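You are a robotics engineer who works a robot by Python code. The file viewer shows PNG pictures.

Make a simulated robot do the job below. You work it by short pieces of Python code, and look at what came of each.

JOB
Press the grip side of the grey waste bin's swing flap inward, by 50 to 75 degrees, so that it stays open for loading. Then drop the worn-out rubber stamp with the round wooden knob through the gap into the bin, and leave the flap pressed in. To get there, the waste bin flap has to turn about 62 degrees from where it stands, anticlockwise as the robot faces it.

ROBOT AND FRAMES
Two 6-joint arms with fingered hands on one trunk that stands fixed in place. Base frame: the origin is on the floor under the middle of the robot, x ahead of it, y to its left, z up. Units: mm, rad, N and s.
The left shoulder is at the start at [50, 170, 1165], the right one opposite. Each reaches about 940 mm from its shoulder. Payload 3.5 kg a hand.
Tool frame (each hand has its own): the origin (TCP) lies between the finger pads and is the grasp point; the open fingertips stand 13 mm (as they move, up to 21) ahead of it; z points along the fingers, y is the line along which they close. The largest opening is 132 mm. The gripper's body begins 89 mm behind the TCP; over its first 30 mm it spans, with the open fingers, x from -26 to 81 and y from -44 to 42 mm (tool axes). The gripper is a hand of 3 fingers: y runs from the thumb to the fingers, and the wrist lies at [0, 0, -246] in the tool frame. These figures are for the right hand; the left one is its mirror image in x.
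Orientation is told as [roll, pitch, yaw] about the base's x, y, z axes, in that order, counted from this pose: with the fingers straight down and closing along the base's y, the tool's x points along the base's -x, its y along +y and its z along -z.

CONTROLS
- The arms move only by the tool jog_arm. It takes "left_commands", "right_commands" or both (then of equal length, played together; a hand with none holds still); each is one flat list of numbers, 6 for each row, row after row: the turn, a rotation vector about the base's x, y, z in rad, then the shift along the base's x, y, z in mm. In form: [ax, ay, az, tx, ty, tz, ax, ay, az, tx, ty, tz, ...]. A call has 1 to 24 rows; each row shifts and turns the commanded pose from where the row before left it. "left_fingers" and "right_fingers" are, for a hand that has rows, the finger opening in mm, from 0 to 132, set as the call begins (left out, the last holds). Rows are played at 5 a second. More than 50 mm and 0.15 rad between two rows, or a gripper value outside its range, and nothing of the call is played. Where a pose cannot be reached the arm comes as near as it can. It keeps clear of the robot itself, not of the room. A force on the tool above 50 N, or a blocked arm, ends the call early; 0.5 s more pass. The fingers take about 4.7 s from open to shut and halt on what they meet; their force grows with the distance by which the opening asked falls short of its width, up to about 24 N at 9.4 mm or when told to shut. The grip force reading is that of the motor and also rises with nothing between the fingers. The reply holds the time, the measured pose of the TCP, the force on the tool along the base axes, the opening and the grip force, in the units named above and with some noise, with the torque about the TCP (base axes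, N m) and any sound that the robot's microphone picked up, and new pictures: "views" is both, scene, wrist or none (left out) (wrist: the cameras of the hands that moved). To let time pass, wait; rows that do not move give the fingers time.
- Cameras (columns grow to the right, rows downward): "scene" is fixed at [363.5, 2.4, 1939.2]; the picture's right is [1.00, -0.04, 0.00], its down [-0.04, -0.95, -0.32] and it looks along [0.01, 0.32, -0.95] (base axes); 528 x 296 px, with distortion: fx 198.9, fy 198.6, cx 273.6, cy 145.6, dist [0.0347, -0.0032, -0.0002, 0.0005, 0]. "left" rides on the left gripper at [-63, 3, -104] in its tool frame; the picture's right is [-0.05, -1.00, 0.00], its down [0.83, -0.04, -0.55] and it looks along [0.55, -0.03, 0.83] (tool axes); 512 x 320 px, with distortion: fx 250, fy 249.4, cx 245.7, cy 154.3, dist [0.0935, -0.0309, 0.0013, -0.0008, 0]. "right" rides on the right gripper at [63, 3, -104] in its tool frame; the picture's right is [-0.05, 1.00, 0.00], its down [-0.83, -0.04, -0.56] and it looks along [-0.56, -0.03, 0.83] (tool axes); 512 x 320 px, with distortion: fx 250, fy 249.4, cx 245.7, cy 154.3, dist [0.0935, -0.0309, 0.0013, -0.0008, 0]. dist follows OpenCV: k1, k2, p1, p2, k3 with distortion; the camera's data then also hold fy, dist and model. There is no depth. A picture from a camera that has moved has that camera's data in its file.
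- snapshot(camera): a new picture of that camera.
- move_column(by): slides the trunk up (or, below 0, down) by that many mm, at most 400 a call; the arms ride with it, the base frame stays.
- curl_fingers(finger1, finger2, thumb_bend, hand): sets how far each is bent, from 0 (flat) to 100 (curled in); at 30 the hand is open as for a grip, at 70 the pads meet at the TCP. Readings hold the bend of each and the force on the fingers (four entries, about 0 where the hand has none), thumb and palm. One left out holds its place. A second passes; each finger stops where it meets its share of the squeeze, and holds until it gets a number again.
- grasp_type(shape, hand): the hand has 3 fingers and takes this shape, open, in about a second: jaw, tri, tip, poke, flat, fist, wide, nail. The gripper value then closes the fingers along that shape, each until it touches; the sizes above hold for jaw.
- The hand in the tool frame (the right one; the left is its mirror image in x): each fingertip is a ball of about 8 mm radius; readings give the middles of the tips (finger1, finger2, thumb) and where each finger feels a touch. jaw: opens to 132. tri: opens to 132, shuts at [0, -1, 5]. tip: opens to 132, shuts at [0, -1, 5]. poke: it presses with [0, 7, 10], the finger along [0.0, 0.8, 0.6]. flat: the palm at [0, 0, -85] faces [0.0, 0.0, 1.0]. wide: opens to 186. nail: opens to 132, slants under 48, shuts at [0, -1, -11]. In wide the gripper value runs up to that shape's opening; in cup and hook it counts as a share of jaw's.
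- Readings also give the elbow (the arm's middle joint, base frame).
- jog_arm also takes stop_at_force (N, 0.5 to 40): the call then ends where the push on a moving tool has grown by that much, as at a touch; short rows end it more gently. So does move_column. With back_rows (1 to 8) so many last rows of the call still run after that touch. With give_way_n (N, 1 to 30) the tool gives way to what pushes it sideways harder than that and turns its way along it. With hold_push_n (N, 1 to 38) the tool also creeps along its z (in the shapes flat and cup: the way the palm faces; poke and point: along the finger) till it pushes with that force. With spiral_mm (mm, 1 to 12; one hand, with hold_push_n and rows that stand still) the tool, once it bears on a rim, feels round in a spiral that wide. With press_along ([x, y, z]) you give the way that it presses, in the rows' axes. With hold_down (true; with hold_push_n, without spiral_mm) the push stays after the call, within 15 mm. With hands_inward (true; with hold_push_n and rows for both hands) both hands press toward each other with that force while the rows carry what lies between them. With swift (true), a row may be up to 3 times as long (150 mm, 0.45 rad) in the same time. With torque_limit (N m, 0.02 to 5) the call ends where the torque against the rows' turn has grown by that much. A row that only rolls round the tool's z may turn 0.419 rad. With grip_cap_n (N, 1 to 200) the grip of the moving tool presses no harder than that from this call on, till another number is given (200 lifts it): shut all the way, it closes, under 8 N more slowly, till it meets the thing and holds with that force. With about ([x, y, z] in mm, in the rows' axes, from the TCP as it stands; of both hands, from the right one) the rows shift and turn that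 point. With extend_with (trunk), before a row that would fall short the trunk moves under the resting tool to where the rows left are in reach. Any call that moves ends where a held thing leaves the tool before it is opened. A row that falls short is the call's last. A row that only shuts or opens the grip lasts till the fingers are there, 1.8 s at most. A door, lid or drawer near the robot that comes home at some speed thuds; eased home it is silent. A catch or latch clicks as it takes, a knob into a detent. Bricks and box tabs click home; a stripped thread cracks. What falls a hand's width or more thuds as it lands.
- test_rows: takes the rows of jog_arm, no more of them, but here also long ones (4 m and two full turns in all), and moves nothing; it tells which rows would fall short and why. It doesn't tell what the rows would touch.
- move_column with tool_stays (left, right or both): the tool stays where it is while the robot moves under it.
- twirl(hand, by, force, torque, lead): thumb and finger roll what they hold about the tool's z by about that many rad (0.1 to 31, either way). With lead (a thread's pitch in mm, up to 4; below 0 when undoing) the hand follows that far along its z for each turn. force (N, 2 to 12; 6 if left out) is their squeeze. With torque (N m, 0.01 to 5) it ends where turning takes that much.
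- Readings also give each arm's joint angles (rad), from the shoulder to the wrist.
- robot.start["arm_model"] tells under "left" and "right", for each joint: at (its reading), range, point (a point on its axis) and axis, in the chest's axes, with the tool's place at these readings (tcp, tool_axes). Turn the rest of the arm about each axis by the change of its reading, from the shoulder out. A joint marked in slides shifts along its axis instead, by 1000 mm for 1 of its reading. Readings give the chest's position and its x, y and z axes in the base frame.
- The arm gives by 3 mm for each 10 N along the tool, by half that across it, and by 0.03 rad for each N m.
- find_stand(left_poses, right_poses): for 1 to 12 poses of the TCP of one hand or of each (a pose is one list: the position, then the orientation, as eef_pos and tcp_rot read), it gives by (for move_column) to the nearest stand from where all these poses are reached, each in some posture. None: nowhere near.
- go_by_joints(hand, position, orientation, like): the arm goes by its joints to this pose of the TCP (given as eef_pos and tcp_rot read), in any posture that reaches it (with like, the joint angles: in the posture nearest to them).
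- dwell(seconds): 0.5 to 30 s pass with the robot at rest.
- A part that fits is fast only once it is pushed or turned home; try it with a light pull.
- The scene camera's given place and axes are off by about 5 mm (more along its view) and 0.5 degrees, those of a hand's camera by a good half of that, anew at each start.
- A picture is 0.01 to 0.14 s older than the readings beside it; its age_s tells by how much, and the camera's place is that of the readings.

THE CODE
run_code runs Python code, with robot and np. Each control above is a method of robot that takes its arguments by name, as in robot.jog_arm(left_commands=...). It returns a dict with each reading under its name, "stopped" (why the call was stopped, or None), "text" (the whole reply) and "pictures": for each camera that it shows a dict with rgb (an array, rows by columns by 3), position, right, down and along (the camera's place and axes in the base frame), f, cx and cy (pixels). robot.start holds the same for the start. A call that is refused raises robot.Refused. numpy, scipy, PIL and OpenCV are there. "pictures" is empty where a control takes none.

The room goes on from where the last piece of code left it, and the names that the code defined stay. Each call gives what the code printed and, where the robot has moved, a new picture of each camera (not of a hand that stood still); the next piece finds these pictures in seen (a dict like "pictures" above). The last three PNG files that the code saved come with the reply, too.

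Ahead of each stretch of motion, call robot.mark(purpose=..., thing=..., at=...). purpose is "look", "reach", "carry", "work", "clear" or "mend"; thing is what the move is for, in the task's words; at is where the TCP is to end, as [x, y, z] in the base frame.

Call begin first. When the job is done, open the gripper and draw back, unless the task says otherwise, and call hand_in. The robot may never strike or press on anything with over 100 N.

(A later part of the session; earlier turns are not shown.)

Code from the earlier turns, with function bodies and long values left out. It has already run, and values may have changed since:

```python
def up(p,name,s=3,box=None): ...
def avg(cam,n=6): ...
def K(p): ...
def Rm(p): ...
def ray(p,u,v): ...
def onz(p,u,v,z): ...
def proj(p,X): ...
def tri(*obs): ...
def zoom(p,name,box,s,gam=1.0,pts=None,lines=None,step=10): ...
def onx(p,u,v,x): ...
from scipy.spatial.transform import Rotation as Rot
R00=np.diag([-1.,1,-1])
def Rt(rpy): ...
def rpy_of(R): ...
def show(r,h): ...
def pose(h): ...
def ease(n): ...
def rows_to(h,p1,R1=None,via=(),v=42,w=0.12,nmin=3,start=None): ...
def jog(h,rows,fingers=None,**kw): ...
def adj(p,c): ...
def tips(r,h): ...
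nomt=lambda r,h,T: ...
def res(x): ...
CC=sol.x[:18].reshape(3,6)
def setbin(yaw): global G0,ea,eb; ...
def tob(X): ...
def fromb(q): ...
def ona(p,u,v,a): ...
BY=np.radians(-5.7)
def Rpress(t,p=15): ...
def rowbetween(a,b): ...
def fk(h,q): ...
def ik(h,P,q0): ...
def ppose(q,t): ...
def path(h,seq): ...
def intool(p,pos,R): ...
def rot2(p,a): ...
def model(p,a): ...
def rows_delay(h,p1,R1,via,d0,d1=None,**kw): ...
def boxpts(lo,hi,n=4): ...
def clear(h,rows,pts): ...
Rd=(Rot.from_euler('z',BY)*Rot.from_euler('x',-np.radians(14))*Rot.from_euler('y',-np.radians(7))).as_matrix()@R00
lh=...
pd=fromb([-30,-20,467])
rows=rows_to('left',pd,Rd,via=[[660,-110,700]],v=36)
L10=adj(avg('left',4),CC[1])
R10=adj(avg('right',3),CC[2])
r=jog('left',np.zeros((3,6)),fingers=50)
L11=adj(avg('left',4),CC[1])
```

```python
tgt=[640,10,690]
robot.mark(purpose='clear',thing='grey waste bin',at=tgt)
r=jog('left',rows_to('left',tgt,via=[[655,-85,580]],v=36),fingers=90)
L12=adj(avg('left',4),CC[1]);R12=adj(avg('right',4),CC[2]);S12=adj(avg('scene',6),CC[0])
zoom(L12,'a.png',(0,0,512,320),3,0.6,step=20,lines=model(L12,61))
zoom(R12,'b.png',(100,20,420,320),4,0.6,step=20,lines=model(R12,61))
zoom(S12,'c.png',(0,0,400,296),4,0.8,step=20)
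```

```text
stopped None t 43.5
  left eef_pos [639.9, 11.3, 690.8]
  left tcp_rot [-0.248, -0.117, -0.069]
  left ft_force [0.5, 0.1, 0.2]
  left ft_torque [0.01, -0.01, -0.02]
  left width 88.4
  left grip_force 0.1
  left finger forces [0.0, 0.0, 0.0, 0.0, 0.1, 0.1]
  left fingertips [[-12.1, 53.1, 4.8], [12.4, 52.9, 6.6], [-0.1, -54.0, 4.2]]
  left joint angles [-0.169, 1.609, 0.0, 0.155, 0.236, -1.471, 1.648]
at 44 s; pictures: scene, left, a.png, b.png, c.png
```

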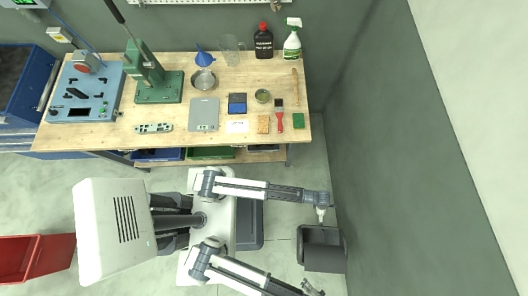

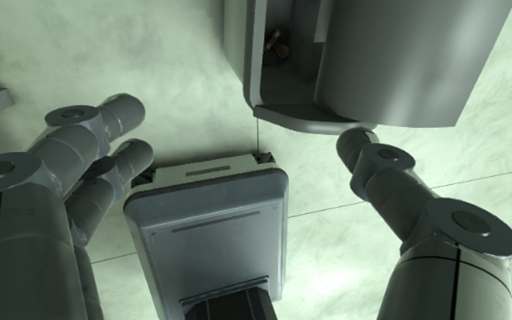

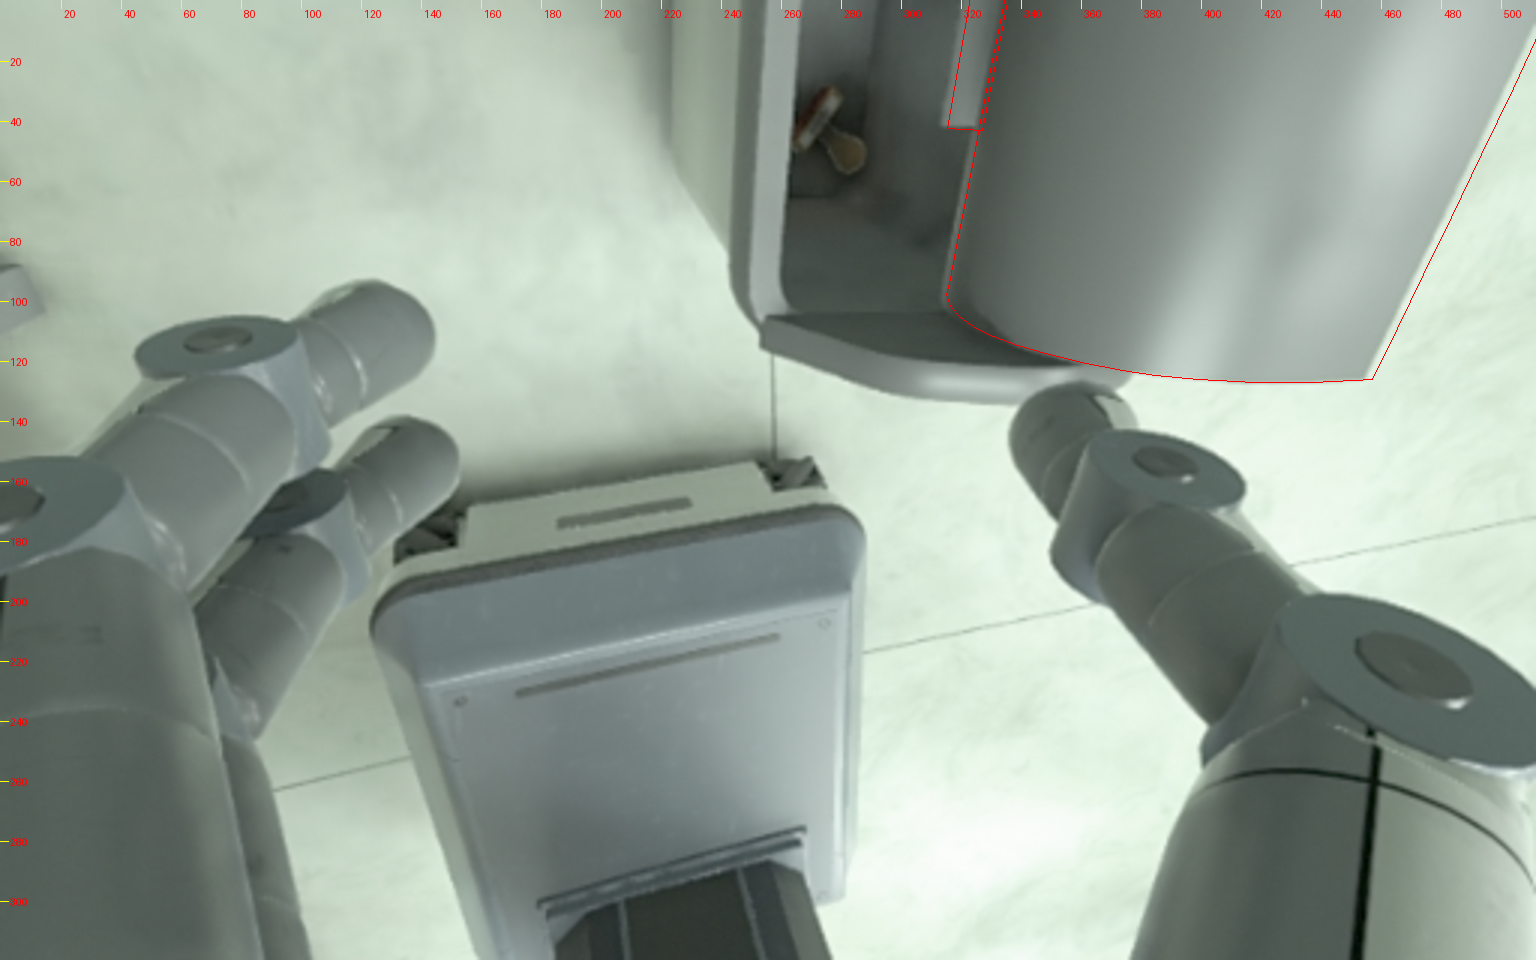

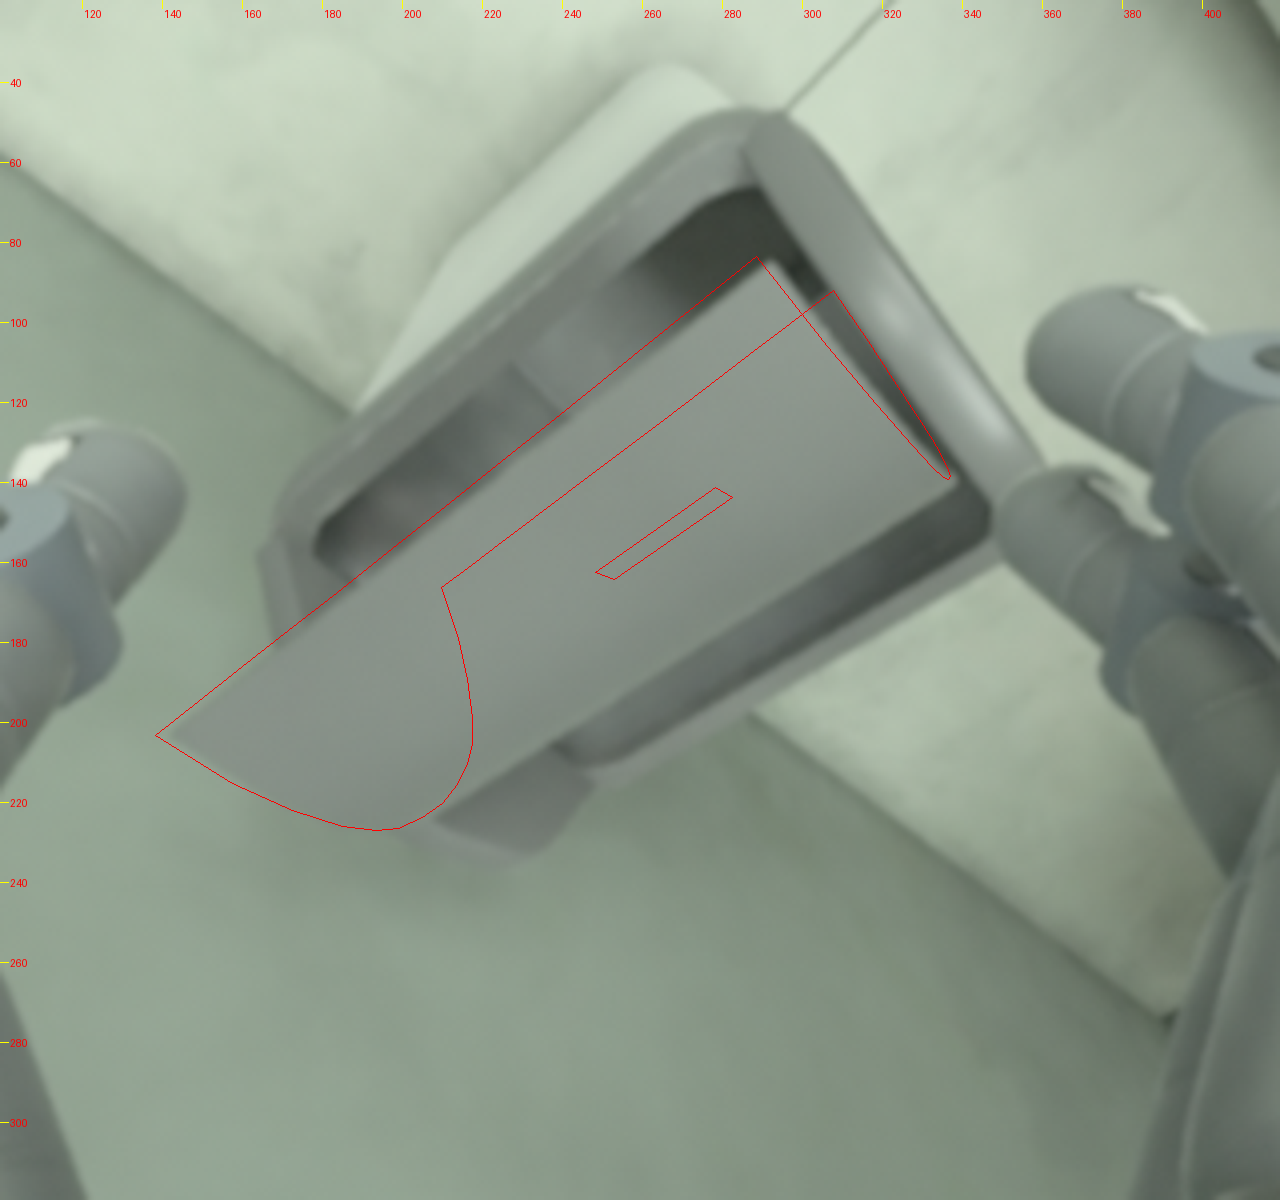

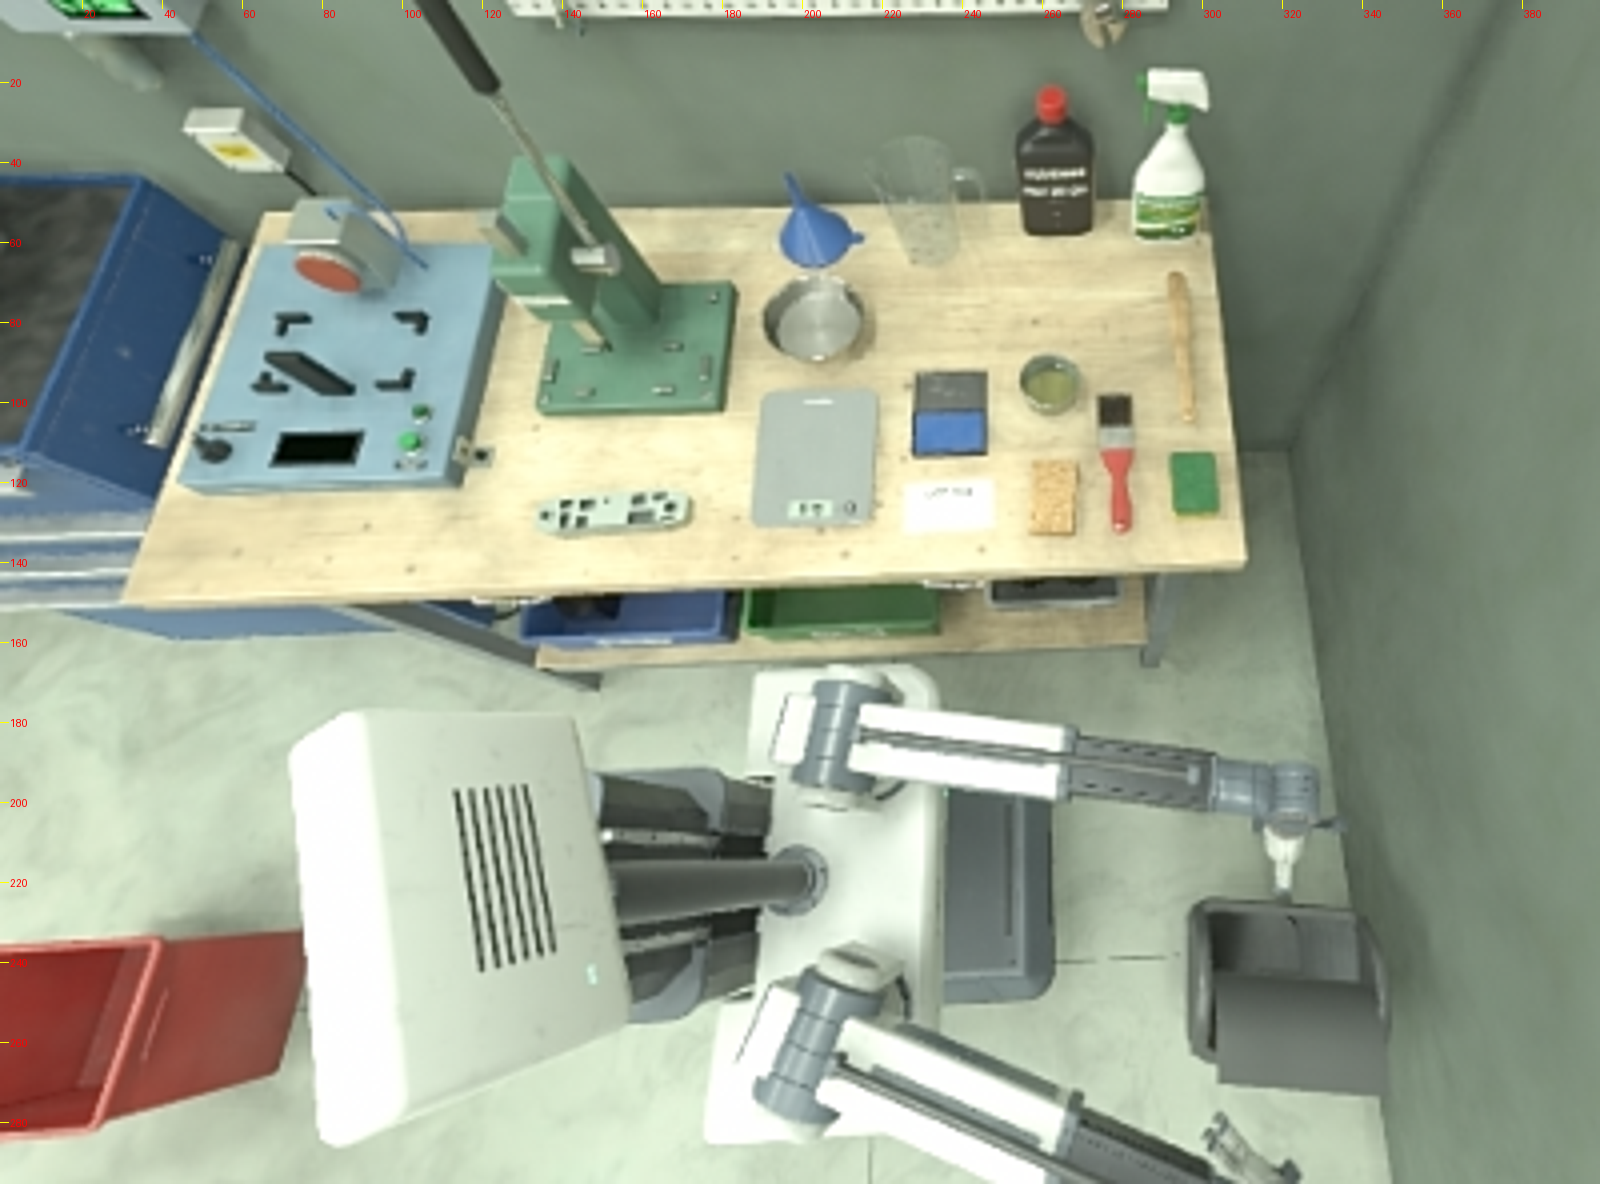

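Request:
hand_in()

```text
Handed in.
```

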